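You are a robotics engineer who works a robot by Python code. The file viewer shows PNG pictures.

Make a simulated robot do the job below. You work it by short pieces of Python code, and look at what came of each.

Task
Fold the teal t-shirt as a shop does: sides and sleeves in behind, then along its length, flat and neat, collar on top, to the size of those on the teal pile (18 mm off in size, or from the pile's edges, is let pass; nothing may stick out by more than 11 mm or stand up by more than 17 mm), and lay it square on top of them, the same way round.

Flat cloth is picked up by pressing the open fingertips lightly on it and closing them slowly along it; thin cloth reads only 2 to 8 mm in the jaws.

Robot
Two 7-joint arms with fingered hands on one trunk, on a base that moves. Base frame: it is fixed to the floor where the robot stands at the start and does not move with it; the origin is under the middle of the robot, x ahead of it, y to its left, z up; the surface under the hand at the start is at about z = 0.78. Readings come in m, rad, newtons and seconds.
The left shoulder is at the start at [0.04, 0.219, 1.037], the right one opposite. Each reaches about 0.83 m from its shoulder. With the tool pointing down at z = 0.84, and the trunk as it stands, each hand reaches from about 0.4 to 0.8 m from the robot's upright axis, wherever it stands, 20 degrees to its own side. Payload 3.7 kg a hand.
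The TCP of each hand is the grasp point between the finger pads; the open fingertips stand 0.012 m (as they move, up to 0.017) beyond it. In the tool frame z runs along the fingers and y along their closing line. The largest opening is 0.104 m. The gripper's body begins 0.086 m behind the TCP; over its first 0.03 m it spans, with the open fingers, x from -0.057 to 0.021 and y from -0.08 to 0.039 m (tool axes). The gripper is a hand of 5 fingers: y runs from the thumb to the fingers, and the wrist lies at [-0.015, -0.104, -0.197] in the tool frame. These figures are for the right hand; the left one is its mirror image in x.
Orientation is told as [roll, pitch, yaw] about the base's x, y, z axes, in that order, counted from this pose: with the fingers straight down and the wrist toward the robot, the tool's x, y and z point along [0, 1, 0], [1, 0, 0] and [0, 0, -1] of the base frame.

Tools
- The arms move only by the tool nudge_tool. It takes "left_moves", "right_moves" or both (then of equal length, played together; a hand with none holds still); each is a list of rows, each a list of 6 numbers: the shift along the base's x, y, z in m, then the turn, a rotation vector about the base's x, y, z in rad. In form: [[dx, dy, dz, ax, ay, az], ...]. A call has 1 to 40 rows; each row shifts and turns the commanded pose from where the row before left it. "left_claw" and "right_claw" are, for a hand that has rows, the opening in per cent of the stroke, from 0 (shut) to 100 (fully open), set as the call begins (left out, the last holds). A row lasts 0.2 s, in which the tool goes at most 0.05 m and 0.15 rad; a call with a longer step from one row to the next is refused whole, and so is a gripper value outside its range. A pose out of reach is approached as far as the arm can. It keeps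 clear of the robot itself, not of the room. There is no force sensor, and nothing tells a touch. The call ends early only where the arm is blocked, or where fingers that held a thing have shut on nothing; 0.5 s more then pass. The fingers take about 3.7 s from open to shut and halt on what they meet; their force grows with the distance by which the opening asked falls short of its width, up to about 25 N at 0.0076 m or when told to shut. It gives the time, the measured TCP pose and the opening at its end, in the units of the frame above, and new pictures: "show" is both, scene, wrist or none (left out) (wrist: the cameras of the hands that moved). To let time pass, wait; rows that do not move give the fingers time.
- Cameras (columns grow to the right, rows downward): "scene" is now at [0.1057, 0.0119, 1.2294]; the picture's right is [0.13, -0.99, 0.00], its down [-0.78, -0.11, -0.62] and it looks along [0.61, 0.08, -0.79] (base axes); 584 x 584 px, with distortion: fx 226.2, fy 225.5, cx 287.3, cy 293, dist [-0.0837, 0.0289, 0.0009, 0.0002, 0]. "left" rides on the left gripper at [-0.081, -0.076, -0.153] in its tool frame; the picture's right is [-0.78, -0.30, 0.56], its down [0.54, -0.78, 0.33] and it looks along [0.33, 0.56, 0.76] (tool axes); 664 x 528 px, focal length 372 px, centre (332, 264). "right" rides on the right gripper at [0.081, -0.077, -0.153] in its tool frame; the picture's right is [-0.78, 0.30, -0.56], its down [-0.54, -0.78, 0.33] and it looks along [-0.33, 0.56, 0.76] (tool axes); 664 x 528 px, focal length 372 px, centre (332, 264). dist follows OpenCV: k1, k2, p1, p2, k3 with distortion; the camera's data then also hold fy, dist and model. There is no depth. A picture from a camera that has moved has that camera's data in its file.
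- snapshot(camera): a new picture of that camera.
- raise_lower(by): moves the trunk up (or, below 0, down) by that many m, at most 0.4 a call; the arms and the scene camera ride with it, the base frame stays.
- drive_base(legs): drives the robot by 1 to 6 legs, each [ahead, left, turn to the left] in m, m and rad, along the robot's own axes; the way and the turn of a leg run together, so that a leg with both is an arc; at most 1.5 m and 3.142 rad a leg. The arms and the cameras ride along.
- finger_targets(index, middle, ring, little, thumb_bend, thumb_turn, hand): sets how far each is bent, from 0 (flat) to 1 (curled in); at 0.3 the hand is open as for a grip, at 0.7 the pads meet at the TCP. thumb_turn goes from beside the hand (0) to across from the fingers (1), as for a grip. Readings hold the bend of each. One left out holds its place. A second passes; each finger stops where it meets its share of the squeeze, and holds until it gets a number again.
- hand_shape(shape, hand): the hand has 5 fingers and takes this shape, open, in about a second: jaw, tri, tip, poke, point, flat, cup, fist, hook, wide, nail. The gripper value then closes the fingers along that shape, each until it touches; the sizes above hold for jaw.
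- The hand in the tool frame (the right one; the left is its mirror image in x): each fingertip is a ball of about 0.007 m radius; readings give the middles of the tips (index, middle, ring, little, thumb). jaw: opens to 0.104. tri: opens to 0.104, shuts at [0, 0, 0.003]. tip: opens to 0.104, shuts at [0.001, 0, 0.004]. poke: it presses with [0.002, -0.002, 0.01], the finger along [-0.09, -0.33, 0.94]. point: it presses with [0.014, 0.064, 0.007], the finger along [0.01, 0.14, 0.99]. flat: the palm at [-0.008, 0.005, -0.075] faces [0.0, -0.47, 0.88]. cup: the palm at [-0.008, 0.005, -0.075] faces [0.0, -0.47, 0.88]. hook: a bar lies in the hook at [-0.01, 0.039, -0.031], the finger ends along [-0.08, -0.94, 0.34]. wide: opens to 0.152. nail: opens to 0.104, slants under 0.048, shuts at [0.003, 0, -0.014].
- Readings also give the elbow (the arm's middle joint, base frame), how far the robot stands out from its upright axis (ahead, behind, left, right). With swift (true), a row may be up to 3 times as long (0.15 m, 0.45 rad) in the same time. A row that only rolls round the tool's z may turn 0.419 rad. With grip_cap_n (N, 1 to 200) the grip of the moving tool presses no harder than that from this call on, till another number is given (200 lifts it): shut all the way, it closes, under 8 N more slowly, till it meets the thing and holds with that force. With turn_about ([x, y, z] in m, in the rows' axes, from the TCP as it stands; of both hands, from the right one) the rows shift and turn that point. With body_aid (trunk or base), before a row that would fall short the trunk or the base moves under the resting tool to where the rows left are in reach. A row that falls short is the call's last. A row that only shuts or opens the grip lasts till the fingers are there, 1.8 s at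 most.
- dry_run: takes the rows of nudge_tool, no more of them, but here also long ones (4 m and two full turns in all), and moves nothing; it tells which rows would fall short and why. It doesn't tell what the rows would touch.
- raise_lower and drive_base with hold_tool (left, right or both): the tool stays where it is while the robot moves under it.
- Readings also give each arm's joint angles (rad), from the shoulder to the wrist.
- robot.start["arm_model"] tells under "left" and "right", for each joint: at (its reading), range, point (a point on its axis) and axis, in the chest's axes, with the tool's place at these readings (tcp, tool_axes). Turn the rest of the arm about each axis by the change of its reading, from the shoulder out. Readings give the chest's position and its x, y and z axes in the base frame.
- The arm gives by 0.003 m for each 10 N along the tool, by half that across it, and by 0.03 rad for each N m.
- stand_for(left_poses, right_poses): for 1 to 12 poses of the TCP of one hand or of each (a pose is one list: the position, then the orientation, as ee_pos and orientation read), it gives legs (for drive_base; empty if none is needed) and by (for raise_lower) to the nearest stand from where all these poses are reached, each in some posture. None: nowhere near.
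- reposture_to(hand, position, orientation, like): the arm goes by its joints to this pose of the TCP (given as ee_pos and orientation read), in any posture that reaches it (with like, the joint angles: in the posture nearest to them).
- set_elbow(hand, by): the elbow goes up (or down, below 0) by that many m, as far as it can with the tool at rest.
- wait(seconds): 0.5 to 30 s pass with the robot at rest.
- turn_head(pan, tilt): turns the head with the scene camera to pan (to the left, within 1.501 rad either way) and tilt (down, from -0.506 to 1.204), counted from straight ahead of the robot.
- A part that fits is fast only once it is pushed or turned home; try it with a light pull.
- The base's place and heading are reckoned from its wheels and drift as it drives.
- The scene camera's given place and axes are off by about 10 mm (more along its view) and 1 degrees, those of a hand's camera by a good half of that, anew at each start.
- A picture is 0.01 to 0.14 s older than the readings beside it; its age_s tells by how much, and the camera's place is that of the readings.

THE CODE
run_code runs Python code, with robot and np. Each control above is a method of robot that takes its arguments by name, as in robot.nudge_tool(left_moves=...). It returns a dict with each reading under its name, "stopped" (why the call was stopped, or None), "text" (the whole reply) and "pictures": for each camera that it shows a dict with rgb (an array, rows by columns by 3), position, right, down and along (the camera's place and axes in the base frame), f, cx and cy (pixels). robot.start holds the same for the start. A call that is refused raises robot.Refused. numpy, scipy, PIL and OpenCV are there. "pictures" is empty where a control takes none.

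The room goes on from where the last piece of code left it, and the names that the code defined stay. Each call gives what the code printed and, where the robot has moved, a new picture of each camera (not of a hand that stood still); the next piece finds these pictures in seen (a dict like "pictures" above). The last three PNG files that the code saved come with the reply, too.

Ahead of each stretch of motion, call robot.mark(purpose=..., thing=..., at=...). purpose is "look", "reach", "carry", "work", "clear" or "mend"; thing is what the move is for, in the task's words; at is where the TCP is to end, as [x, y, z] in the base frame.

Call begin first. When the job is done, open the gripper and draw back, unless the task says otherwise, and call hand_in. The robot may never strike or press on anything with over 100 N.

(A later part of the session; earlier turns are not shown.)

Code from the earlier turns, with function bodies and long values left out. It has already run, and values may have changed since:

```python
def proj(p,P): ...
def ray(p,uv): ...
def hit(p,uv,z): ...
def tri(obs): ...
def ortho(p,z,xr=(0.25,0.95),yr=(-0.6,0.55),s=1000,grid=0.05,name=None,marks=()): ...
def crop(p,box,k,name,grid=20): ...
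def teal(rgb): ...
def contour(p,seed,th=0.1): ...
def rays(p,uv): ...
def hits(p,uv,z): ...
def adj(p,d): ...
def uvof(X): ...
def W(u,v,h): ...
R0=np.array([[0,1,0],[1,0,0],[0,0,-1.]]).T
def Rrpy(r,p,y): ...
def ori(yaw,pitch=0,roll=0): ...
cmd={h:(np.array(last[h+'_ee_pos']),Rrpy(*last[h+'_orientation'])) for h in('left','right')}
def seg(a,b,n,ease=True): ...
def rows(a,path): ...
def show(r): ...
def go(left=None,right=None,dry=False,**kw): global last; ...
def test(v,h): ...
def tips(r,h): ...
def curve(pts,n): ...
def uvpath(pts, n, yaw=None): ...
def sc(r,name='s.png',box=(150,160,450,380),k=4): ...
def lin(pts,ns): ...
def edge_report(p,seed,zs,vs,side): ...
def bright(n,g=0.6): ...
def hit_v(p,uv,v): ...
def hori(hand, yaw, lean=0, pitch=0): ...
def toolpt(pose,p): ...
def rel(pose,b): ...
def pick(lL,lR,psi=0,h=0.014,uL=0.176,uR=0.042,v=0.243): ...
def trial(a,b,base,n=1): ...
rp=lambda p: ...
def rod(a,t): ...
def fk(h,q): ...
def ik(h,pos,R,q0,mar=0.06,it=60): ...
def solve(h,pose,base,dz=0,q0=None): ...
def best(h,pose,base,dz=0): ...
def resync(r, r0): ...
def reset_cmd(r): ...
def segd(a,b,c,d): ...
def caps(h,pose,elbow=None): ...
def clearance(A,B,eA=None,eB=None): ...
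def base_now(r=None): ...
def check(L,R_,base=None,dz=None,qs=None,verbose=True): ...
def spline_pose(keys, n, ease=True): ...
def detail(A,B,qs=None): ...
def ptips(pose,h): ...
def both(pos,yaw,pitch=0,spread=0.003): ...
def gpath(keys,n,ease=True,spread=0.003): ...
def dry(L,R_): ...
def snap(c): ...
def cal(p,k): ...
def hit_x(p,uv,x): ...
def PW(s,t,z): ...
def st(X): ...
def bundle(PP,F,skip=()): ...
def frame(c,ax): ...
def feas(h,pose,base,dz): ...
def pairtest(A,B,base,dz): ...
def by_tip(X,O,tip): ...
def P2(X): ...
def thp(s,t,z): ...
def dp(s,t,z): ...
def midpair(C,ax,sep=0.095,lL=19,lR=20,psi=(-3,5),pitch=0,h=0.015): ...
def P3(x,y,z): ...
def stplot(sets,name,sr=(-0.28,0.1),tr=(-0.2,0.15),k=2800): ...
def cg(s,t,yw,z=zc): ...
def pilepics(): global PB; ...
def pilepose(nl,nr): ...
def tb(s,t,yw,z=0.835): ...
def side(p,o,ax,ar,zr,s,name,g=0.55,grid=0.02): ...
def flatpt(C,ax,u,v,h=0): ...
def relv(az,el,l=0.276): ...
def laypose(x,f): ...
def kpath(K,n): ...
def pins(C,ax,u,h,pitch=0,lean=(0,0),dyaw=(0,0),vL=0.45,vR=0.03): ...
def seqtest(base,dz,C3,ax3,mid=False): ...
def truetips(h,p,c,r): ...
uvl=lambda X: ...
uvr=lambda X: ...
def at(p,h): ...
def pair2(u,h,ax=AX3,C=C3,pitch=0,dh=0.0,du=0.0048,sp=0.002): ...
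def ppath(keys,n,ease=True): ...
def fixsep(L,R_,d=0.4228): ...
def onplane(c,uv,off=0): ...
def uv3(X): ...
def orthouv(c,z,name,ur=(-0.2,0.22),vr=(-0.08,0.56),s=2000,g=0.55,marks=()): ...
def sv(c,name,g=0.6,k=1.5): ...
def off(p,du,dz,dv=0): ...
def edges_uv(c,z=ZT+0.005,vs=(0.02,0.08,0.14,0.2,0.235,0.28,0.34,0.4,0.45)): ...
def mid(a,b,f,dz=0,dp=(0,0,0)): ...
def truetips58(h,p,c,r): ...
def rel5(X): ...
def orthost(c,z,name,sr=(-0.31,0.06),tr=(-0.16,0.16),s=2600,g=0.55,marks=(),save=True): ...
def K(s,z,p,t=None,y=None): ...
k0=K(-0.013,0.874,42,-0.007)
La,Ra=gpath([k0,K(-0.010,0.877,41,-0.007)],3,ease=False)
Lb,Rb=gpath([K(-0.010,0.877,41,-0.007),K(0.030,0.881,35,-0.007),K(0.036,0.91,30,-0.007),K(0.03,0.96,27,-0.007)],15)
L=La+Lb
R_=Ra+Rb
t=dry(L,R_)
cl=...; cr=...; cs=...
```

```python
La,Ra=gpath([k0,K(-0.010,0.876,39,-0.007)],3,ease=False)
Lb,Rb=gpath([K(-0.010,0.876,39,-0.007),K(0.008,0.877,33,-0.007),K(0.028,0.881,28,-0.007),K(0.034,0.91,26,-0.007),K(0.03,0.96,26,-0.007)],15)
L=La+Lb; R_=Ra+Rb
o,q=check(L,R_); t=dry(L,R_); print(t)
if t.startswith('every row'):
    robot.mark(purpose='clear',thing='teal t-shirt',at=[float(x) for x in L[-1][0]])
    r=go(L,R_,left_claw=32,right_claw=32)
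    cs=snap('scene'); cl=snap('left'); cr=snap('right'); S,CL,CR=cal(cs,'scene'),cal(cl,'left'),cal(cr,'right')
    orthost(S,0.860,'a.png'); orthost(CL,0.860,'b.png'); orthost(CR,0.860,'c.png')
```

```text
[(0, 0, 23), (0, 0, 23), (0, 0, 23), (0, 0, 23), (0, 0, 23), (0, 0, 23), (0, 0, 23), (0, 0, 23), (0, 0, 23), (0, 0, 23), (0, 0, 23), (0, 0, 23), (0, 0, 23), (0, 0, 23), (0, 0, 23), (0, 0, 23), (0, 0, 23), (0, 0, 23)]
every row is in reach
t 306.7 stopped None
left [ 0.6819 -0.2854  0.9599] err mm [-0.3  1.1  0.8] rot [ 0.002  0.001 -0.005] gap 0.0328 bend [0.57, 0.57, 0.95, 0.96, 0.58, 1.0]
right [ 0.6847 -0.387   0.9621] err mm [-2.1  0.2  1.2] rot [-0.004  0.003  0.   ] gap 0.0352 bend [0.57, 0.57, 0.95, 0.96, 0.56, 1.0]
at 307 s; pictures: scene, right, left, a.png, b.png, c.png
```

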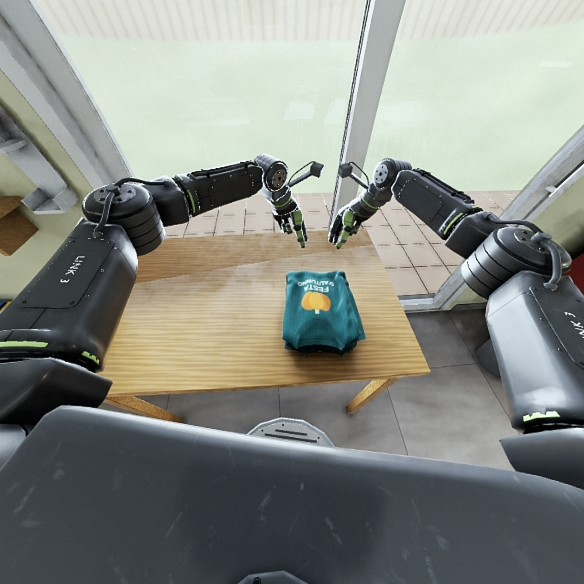

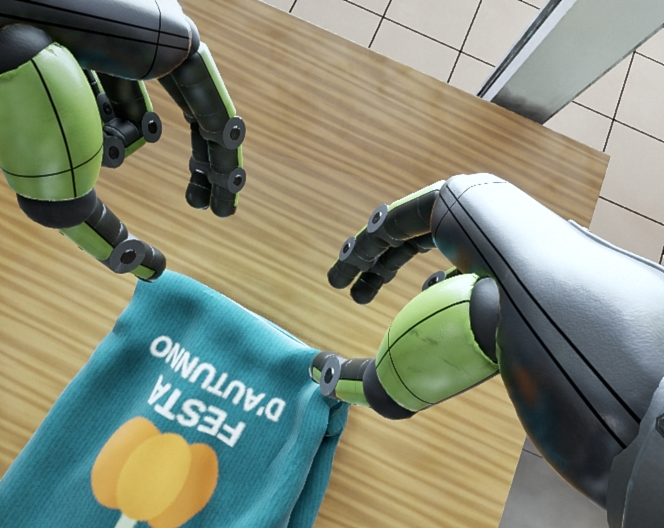

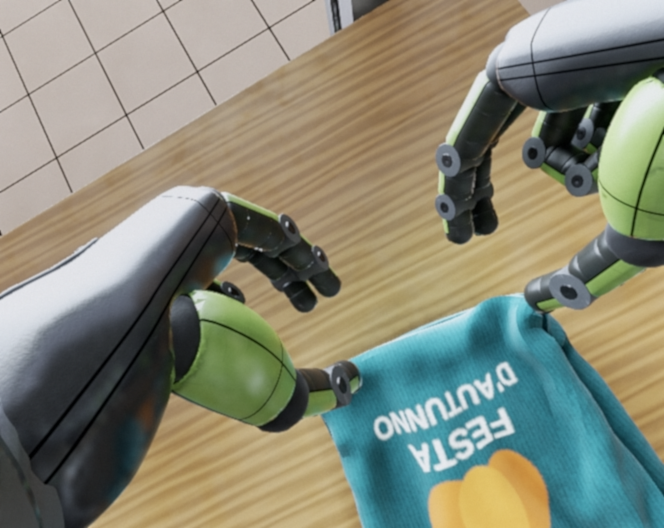

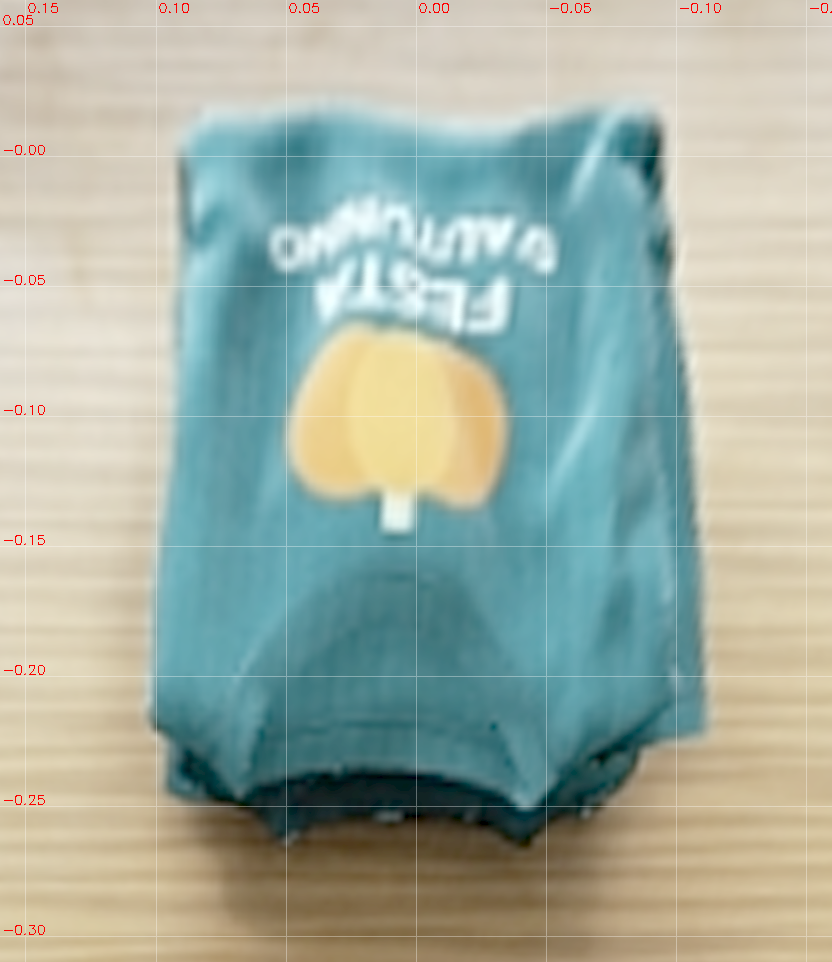

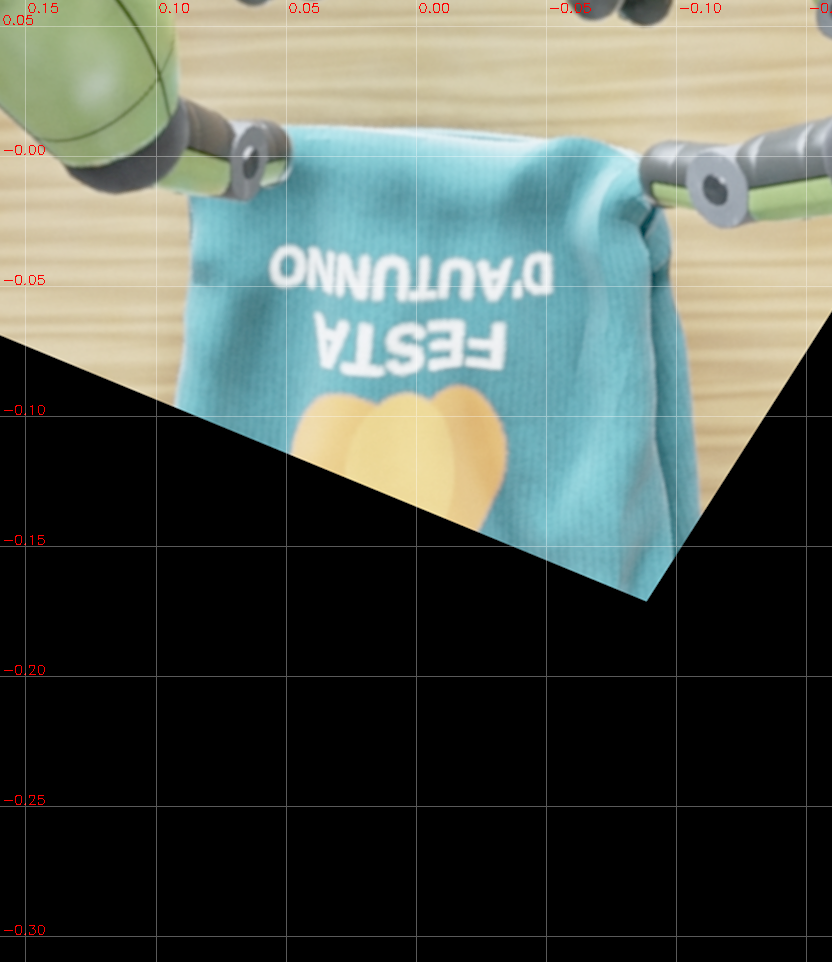

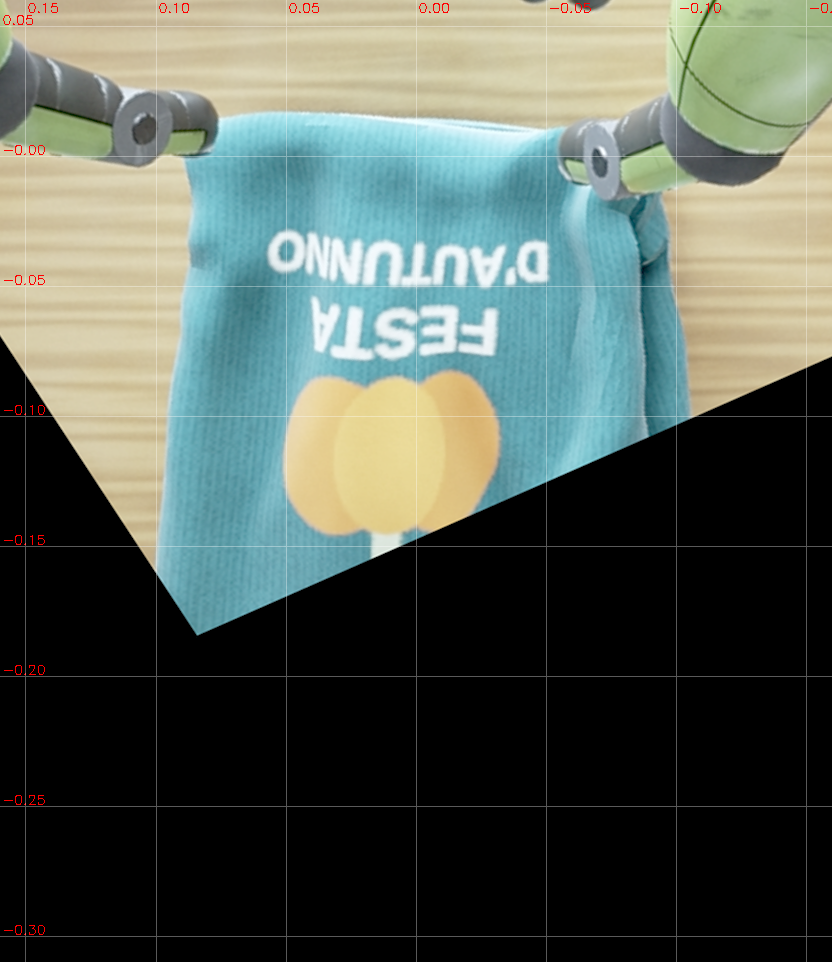

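```python
views=[('S0',S,cs),('L0',CL,cl),('R0',CR,cr)]
def pp(h,s,t,z,yaw,lean,pitch): return (PW(s,t,0)*[1,1,0]+[0,0,z],hori(h,yaw,lean,pitch))
A1,B1=pp('left',-0.11,0.11,0.975,0,12,16),pp('right',-0.11,-0.125,0.975,10,12,16)
L,R_=ppath([(cmd['left'],cmd['right']),(A1,B1)],10)
for h,p,c in(('left',A1,cl),('right',B1,cr)):
    sgn=-1 if h=='left' else 1; Rm=p[1].as_matrix()@R0
    cam=dict(c); cam['position']=toolpt(p,[sgn*0.081,-0.077,-0.153]); cam['right']=Rm@np.array([-0.78,sgn*0.30,-sgn*0.56]); cam['down']=Rm@np.array([-sgn*0.54,-0.78,0.33]); cam['along']=Rm@np.array([-sgn*0.33,0.56,0.76])
    print(h,st(cam['position']).round(3),cam['position'][2].round(3),[proj(cam,PW(s,t,0)*[1,1,0]+[0,0,0.86]).round(0).tolist() for s,t in[(0,0.1),(0,-0.1),(-0.25,0.1),(-0.25,-0.11)]])
o,q=check(L,R_); print(dry(L,R_))
```

```text
left [-0.142  0.065] 1.156 [[319.0, 220.0], [526.0, 84.0], [494.0, 517.0], [816.0, 358.0]]
right [-0.142 -0.08 ] 1.156 [[119.0, 73.0], [329.0, 211.0], [-162.0, 357.0], [165.0, 515.0]]
[(0, 0, 28), (0, 0, 35), (0, 0, 43), (0, 0, 52), (0, 0, 62), (0, 0, 72), (0, 0, 82), (0, 0, 91), (0, 0, 98), (0, 0, 103)]
every row is in reach
at 307 s; pictures: scene
```

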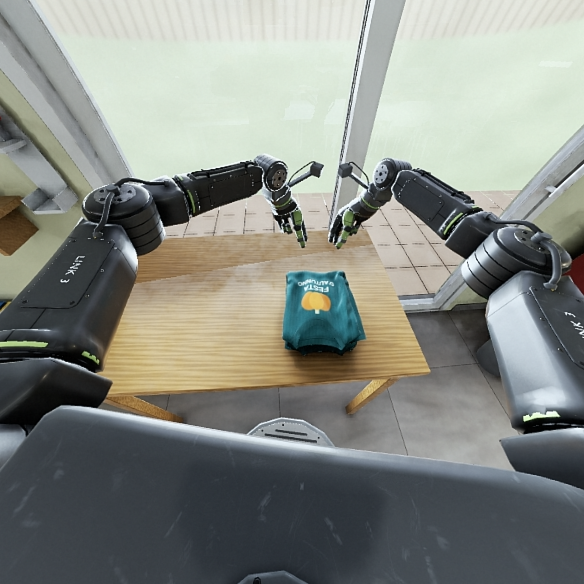

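```python
def camat(h,p):
    sgn=-1 if h=='left' else 1; Rm=p[1].as_matrix()@R0
    cam={'f':372,'cx':332,'cy':264}; cam['position']=toolpt(p,[sgn*0.081,-0.077,-0.153]); cam['right']=Rm@np.array([-0.78,sgn*0.30,-sgn*0.56]); cam['down']=Rm@np.array([-sgn*0.54,-0.78,0.33]); cam['along']=Rm@np.array([-sgn*0.33,0.56,0.76])
    return cam
def viewinfo(h,p):
    cam=camat(h,p); print(h,st(cam['position']).round(3),cam['position'][2].round(3),[proj(cam,PW(s,t,0)*[1,1,0]+[0,0,0.86]).round(0).tolist() for s,t in[(0,0.1),(0,-0.1),(-0.25,0.1),(-0.25,-0.11)]])
for a in [(-0.19,-0.16,0.99,5,14,16),(-0.2,-0.17,0.97,10,18,12),(-0.22,-0.2,0.95,15,25,5),(-0.22,-0.24,0.93,20,35,0),(-0.24,-0.26,0.92,20,45,-5)]:
    viewinfo('right',pp('right',*a))
for a in [(-0.19,0.15,0.99,5,14,16),(-0.22,0.2,0.95,-5,25,5),(-0.22,0.24,0.93,-10,35,0)]:
    viewinfo('left',pp('left',*a))
```

```text
right [-0.218 -0.118] 1.173 [[116.0, 19.0], [318.0, 129.0], [-91.0, 265.0], [200.0, 386.0]]
right [-0.242 -0.144] 1.153 [[145.0, 23.0], [332.0, 129.0], [-80.0, 234.0], [194.0, 377.0]]
right [-0.282 -0.202] 1.129 [[172.0, 45.0], [335.0, 128.0], [-51.0, 201.0], [180.0, 342.0]]
right [-0.289 -0.28 ] 1.102 [[192.0, 78.0], [330.0, 133.0], [-12.0, 202.0], [155.0, 317.0]]
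right [-0.315 -0.333] 1.078 [[216.0, 119.0], [336.0, 146.0], [46.0, 229.0], [176.0, 305.0]]
left [-0.218  0.109] 1.173 [[336.0, 135.0], [534.0, 25.0], [465.0, 386.0], [753.0, 262.0]]
left [-0.282  0.202] 1.129 [[328.0, 129.0], [490.0, 45.0], [495.0, 333.0], [722.0, 193.0]]
left [-0.289  0.281] 1.102 [[332.0, 133.0], [470.0, 78.0], [518.0, 309.0], [679.0, 196.0]]
at 307 s; pictures: none, as the robot has not moved
```

```python
for a in [(-0.24,-0.10,1.0,0,8,20),(-0.24,-0.08,1.0,-5,5,25),(-0.27,-0.12,0.98,5,10,15),(-0.25,-0.16,0.96,20,15,12),(-0.25,-0.2,0.95,30,22,5),(-0.26,-0.22,0.93,30,30,0),(-0.24,-0.24,0.91,35,35,-10)]:
    print(a,end=' '); viewinfo('right',pp('right',*a))
```

```text
(-0.24, -0.1, 1.0, 0, 8, 20) right [-0.251 -0.04 ] 1.179 [[177.0, -23.0], [373.0, 96.0], [19.0, 232.0], [287.0, 338.0]]
(-0.24, -0.08, 1.0, -5, 5, 25) right [-0.23  -0.013] 1.177 [[173.0, -53.0], [387.0, 72.0], [40.0, 240.0], [309.0, 327.0]]
(-0.27, -0.12, 0.98, 5, 10, 15) right [-0.302 -0.067] 1.159 [[199.0, -37.0], [381.0, 85.0], [17.0, 175.0], [284.0, 309.0]]
(-0.25, -0.16, 0.96, 20, 15, 12) right [-0.299 -0.133] 1.141 [[249.0, -20.0], [404.0, 110.0], [21.0, 122.0], [245.0, 305.0]]
(-0.25, -0.2, 0.95, 30, 22, 5) right [-0.313 -0.21 ] 1.128 [[279.0, 24.0], [409.0, 131.0], [63.0, 110.0], [224.0, 280.0]]
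(-0.26, -0.22, 0.93, 30, 30, 0) right [-0.327 -0.258] 1.103 [[278.0, 49.0], [406.0, 126.0], [81.0, 131.0], [226.0, 265.0]]
(-0.24, -0.24, 0.91, 35, 35, -10) right [-0.321 -0.311] 1.066 [[288.0, 99.0], [401.0, 159.0], [95.0, 154.0], [200.0, 267.0]]
at 307 s; pictures: none, as the robot has not moved
```

```python
A1,B1=pp('left',-0.21,0.09,1.0,10,10,22),pp('right',-0.21,-0.10,1.0,0,10,22)
viewinfo('left',A1); viewinfo('right',B1)
L,R_=ppath([(cmd['left'],cmd['right']),(A1,B1)],12)
o,q=check(L,R_); t=dry(L,R_); print(t)
if t.startswith('every row'):
    robot.mark(purpose='clear',thing='teal t-shirt',at=[float(x) for x in L[-1][0]])
    r=go(L,R_)
    cs=snap('scene'); cl=snap('left'); cr=snap('right'); S,CL,CR=cal(cs,'scene'),cal(cl,'left'),cal(cr,'right')
    views+=[('L1',CL,cl),('R1',CR,cr)]
    orthost(CL,0.860,'b.png'); orthost(CR,0.860,'c.png')
```

```text
left [-0.215  0.036] 1.182 [[284.0, 120.0], [485.0, 9.0], [383.0, 369.0], [651.0, 270.0]]
right [-0.215 -0.046] 1.182 [[165.0, 3.0], [370.0, 114.0], [12.0, 272.0], [281.0, 369.0]]
[(0, 0, 24), (0, 0, 25), (0, 0, 26), (0, 0, 27), (0, 0, 29), (0, 0, 30), (0, 0, 32), (0, 0, 34), (0, 0, 35), (0, 0, 37), (0, 0, 38), (0, 0, 39)]
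every row is in reach
t 310.2 stopped None
left [ 0.4349 -0.2615  1.0007] err mm [-1.8  0.5  0.7] rot [ 0.     0.002 -0.006] gap 0.0328 bend [0.57, 0.57, 0.95, 0.96, 0.58, 1.0]
right [ 0.4522 -0.4508  1.0009] err mm [-1.7  0.4  0.9] rot [-0.001 -0.004  0.001] gap 0.0352 bend [0.57, 0.57, 0.95, 0.96, 0.56, 1.0]
at 310 s; pictures: scene, right, left, b.png, c.png
```

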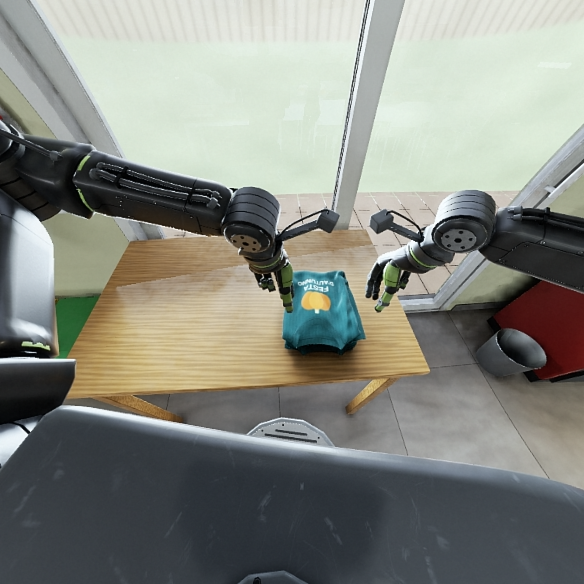

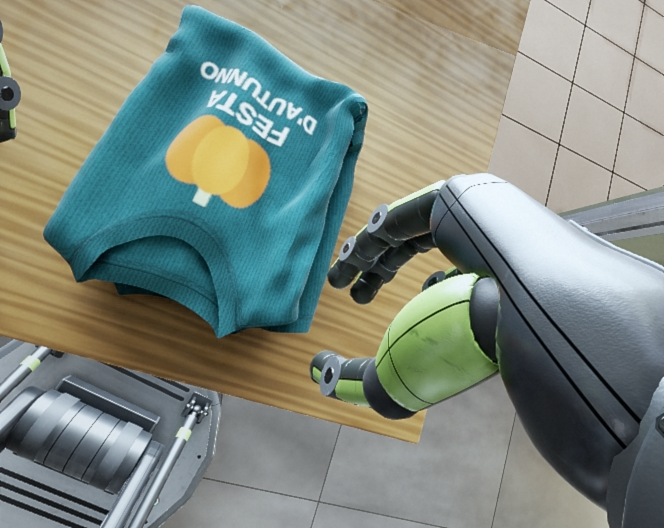

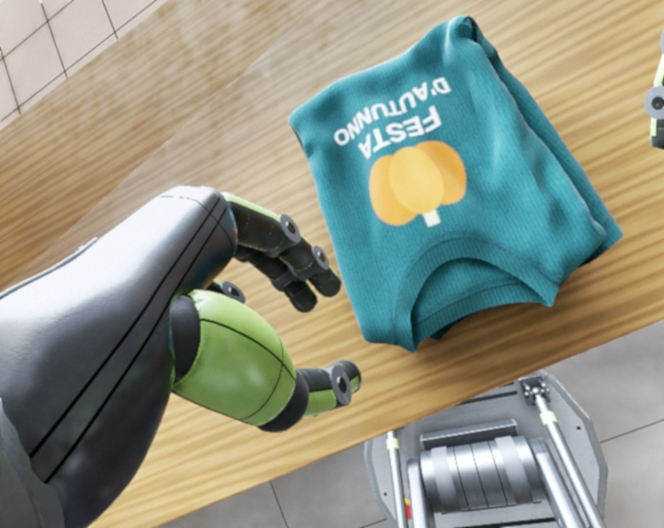

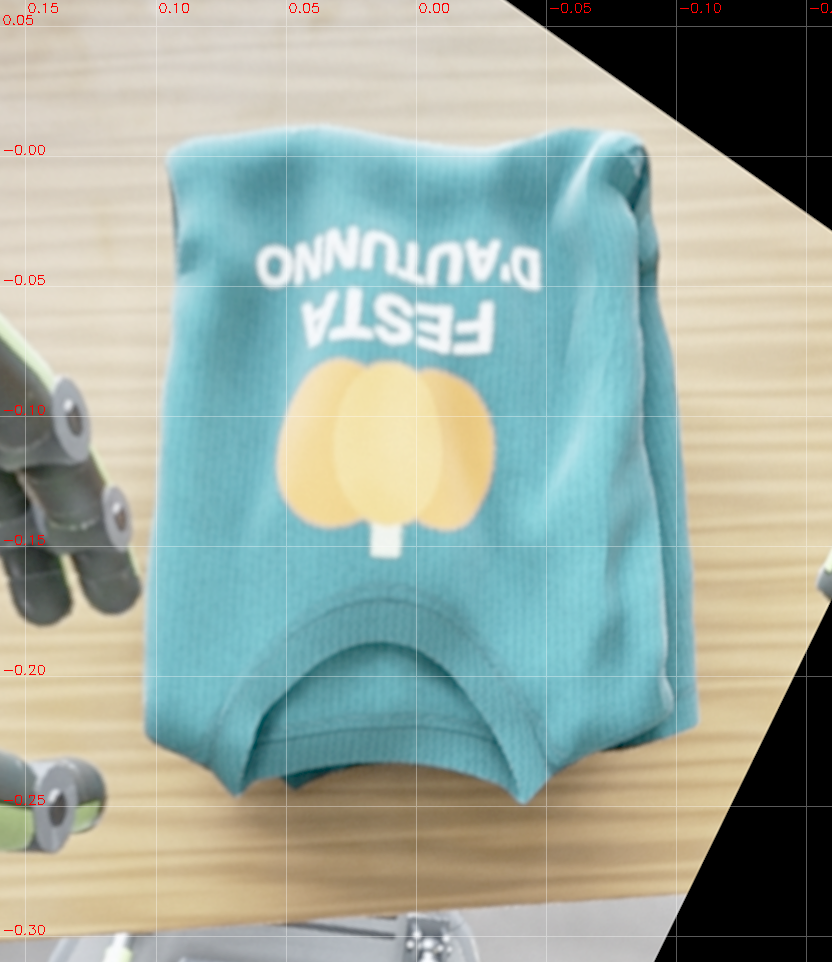

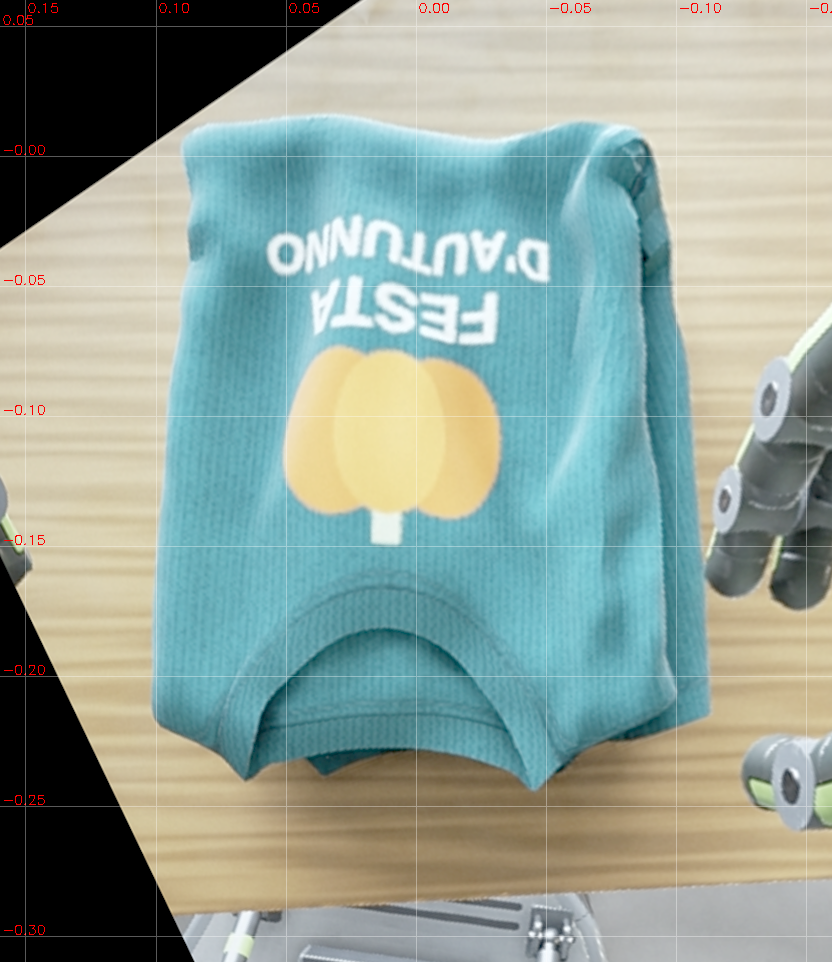

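```python
tipF=np.array([-0.011,0.106,-0.019])
def tuckpose(s,t,z,yaw=93,pitch=8,lean=0,tip=None): return by_tip(PW(s,t,0)*[1,1,0]+[0,0,z],hori('right',yaw,lean,pitch),tipF if tip is None else tip)
for yaw,pit in((93,8),(93,0),(85,8)):
    B2=tuckpose(-0.19,-0.17,0.86,yaw,pit)
    A2=pp('left',-0.20,0.27,0.90,-22,42,-12)
    Bm=mid(cmd['right'],B2,0.5,0.02,(0,-0.02,0)); Am=mid(cmd['left'],A2,0.5,0.02,(0,0.02,0))
    L,R_=ppath([(cmd['left'],cmd['right']),(Am,Bm),(A2,B2)],20)
    o,q=check(L,R_,verbose=False); print(yaw,pit,max(x[0] for x in o),max(x[1] for x in o),q['right'].round(2),dry(L,R_)); viewinfo('right',B2)
    print(B2[0].round(3),detail(A2,B2,q)[2:4])
viewinfo('left',A2)
```

```text
93 8 0 0 [ 1.29  1.14 -1.57  1.56  1.97 -1.19 -1.4 ] every row is in reach
right [-0.288 -0.329] 1.018 [[595.0, 105.0], [587.0, 252.0], [441.0, -79.0], [370.0, 63.0]]
[ 0.475 -0.627  0.856] (array([0.16, 0.25, 1.16]), array([ 0.22, -0.79,  1.14]))
93 0 0 0 [ 1.21  1.13 -1.54  1.45  2.13 -1.19 -1.58] every row is in reach
right [-0.289 -0.349] 0.994 [[560.0, 125.0], [574.0, 255.0], [411.0, -40.0], [363.0, 72.0]]
[ 0.475 -0.626  0.841] (array([0.16, 0.25, 1.16]), array([ 0.22, -0.79,  1.13]))
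85 8 0 0 [ 1.3   1.22 -1.6   1.67  1.94 -1.09 -1.25] every row is in reach
right [-0.309 -0.314] 1.018 [[576.0, 68.0], [581.0, 222.0], [408.0, -110.0], [357.0, 63.0]]
[ 0.46  -0.625  0.856] (array([0.16, 0.25, 1.16]), array([ 0.2 , -0.8 ,  1.15]))
left [-0.279  0.358] 1.048 [[309.0, 165.0], [414.0, 122.0], [535.0, 280.0], [613.0, 187.0]]
at 310 s; pictures: scene
```

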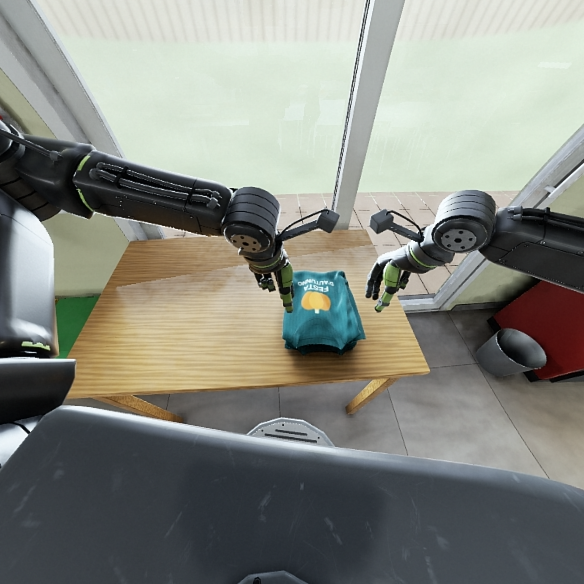

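```python
B15=pp('right',-0.17,-0.235,0.89,30,35,-12); viewinfo('right',B15)
A2=pp('left',-0.19,0.25,0.885,-18,42,-14); viewinfo('left',A2)
Bm=mid(cmd['right'],B15,0.5,0.025,(0,-0.02,0)); Am=mid(cmd['left'],A2,0.5,0.025,(0,0.02,0))
L,R_=ppath([(cmd['left'],cmd['right']),(Am,Bm),(A2,B15)],14)
o,q=check(L,R_); t=dry(L,R_); print(t)
# nearest approach of the fingertips to the pile
for h,P_ in(('left',L),('right',R_)):
    d=[]
    for p in P_:
        X=np.array([toolpt(p,x) for x in r[h+'_fingertips']]); a=st(X)
        d.append(np.min(np.hypot(np.maximum(np.abs(a[:,1])-0.115,0),np.maximum(X[:,2]-0.885,0))))
    print(h,np.round(d,3))
if t.startswith('every row'):
    robot.mark(purpose='look',thing='teal t-shirt',at=[float(x) for x in R_[-1][0]])
    r=go(L,R_)
    cs=snap('scene'); cl=snap('left'); cr=snap('right'); S,CL,CR=cal(cs,'scene'),cal(cl,'left'),cal(cr,'right')
    views+=[('L2',CL,cl),('R2',CR,cr)]
```

```text
right [-0.262 -0.301] 1.042 [[218.0, 107.0], [343.0, 170.0], [-34.0, 177.0], [76.0, 319.0]]
left [-0.279  0.334] 1.029 [[317.0, 168.0], [433.0, 128.0], [560.0, 297.0], [653.0, 198.0]]
[(0, 0, 68), (0, 0, 105), (0, 0, 149), (0, 0, 198), (0, 0, 250), (0, 0, 302), (0, 0, 339), (0, 0, 363), (0, 0, 384), (0, 0, 404), (0, 0, 420), (0, 0, 433), (0, 0, 442), (0, 0, 449)]
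every row is in reach
left [0.1   0.099 0.098 0.098 0.098 0.099 0.101 0.103 0.104 0.106 0.109 0.112
 0.115 0.118]
right [0.101 0.101 0.101 0.1   0.1   0.1   0.1   0.101 0.1   0.099 0.099 0.1
 0.101 0.102]
t 313.5 stopped None
left [ 0.4411 -0.0993  0.8854] err mm [-1.   1.5  0.4] rot [-0.002 -0.005  0.   ] gap 0.0328 bend [0.57, 0.57, 0.95, 0.96, 0.58, 1.0]
right [ 0.5038 -0.5804  0.8912] err mm [-2.2  1.6  1.2] rot [-0.001 -0.002 -0.006] gap 0.0352 bend [0.57, 0.57, 0.95, 0.96, 0.56, 1.0]
at 314 s; pictures: scene, right, left
```

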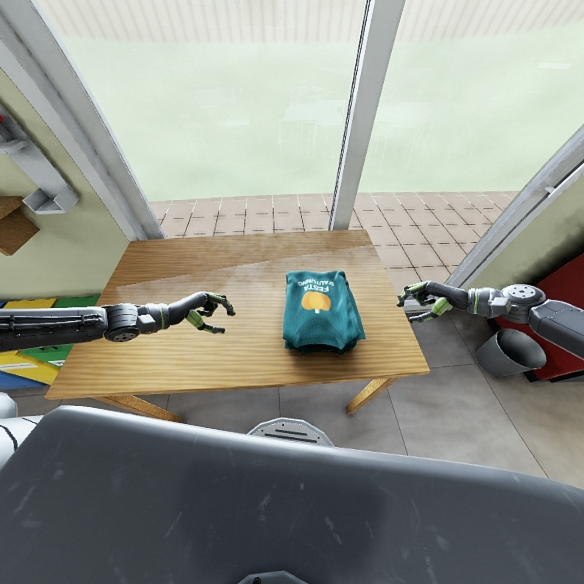

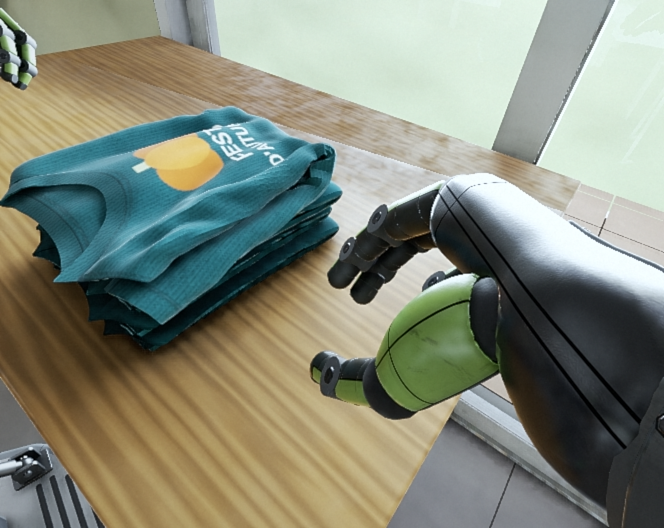

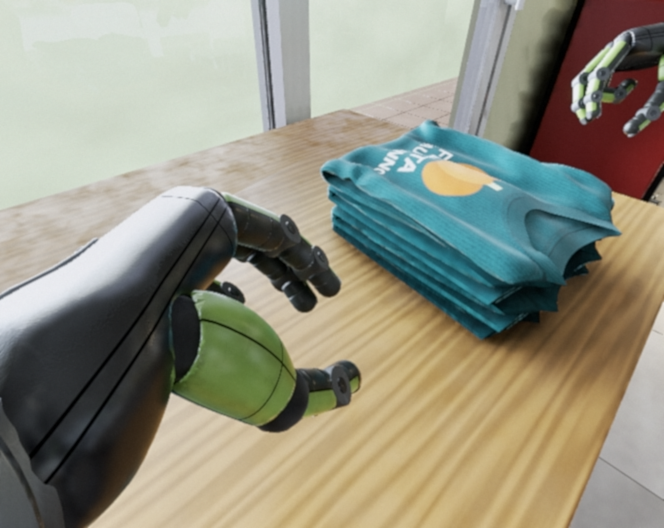

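```python
crop(cr,(0,90,350,360),4,'a.png'); bright('a.png',0.5)
crop(cl,(305,105,635,350),4,'b.png'); bright('b.png',0.55)
```

```text
at 314 s; pictures: a.png, b.png
```

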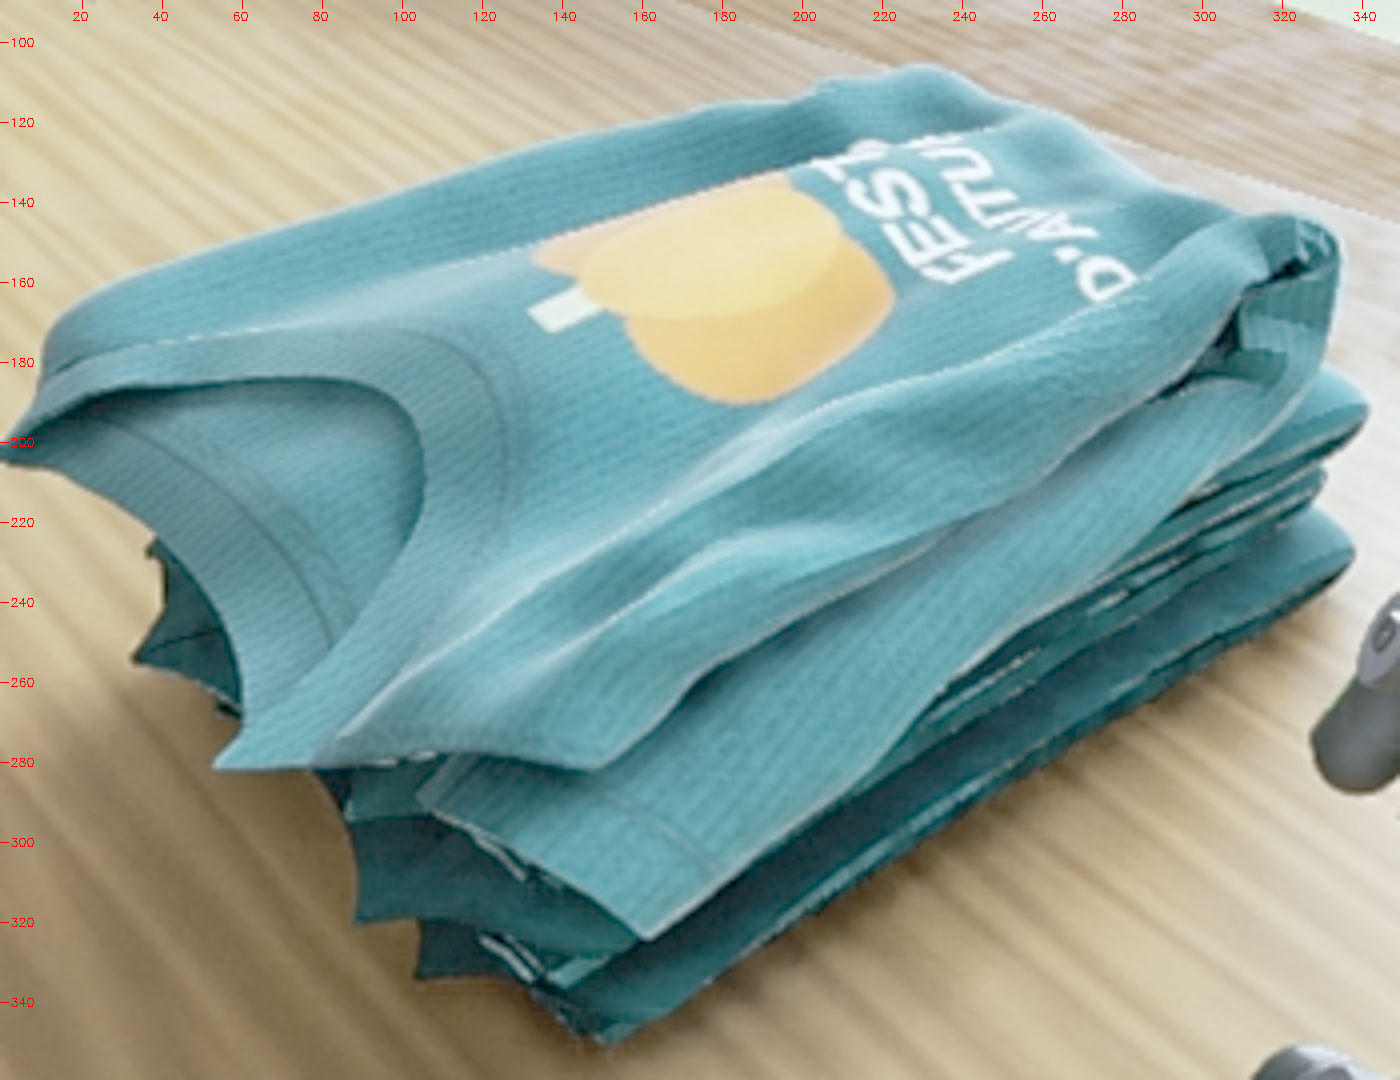

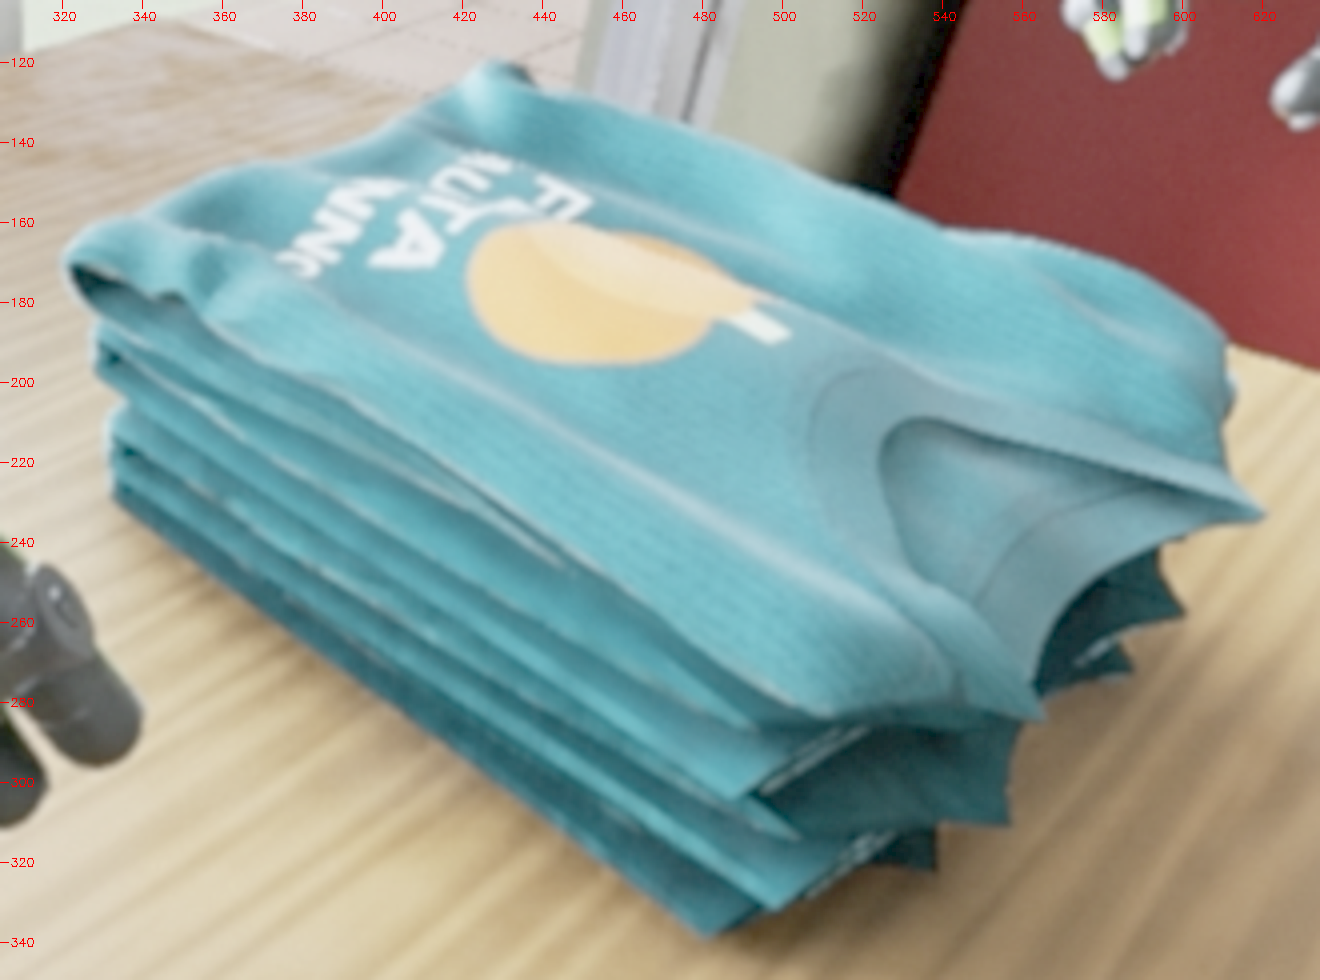

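```python
VW={n:c for n,c,_ in views}
crop(VW['R1'],(35,0,375,345),4,'a.png'); bright('a.png',0.5)
crop(VW['L1'],(285,10,630,360),4,'b.png'); bright('b.png',0.6)
crop(VW['S0'],(275,262,375,362),11,'c.png'); bright('c.png',0.5)
```

```text
at 314 s; pictures: a.png, b.png, c.png
```

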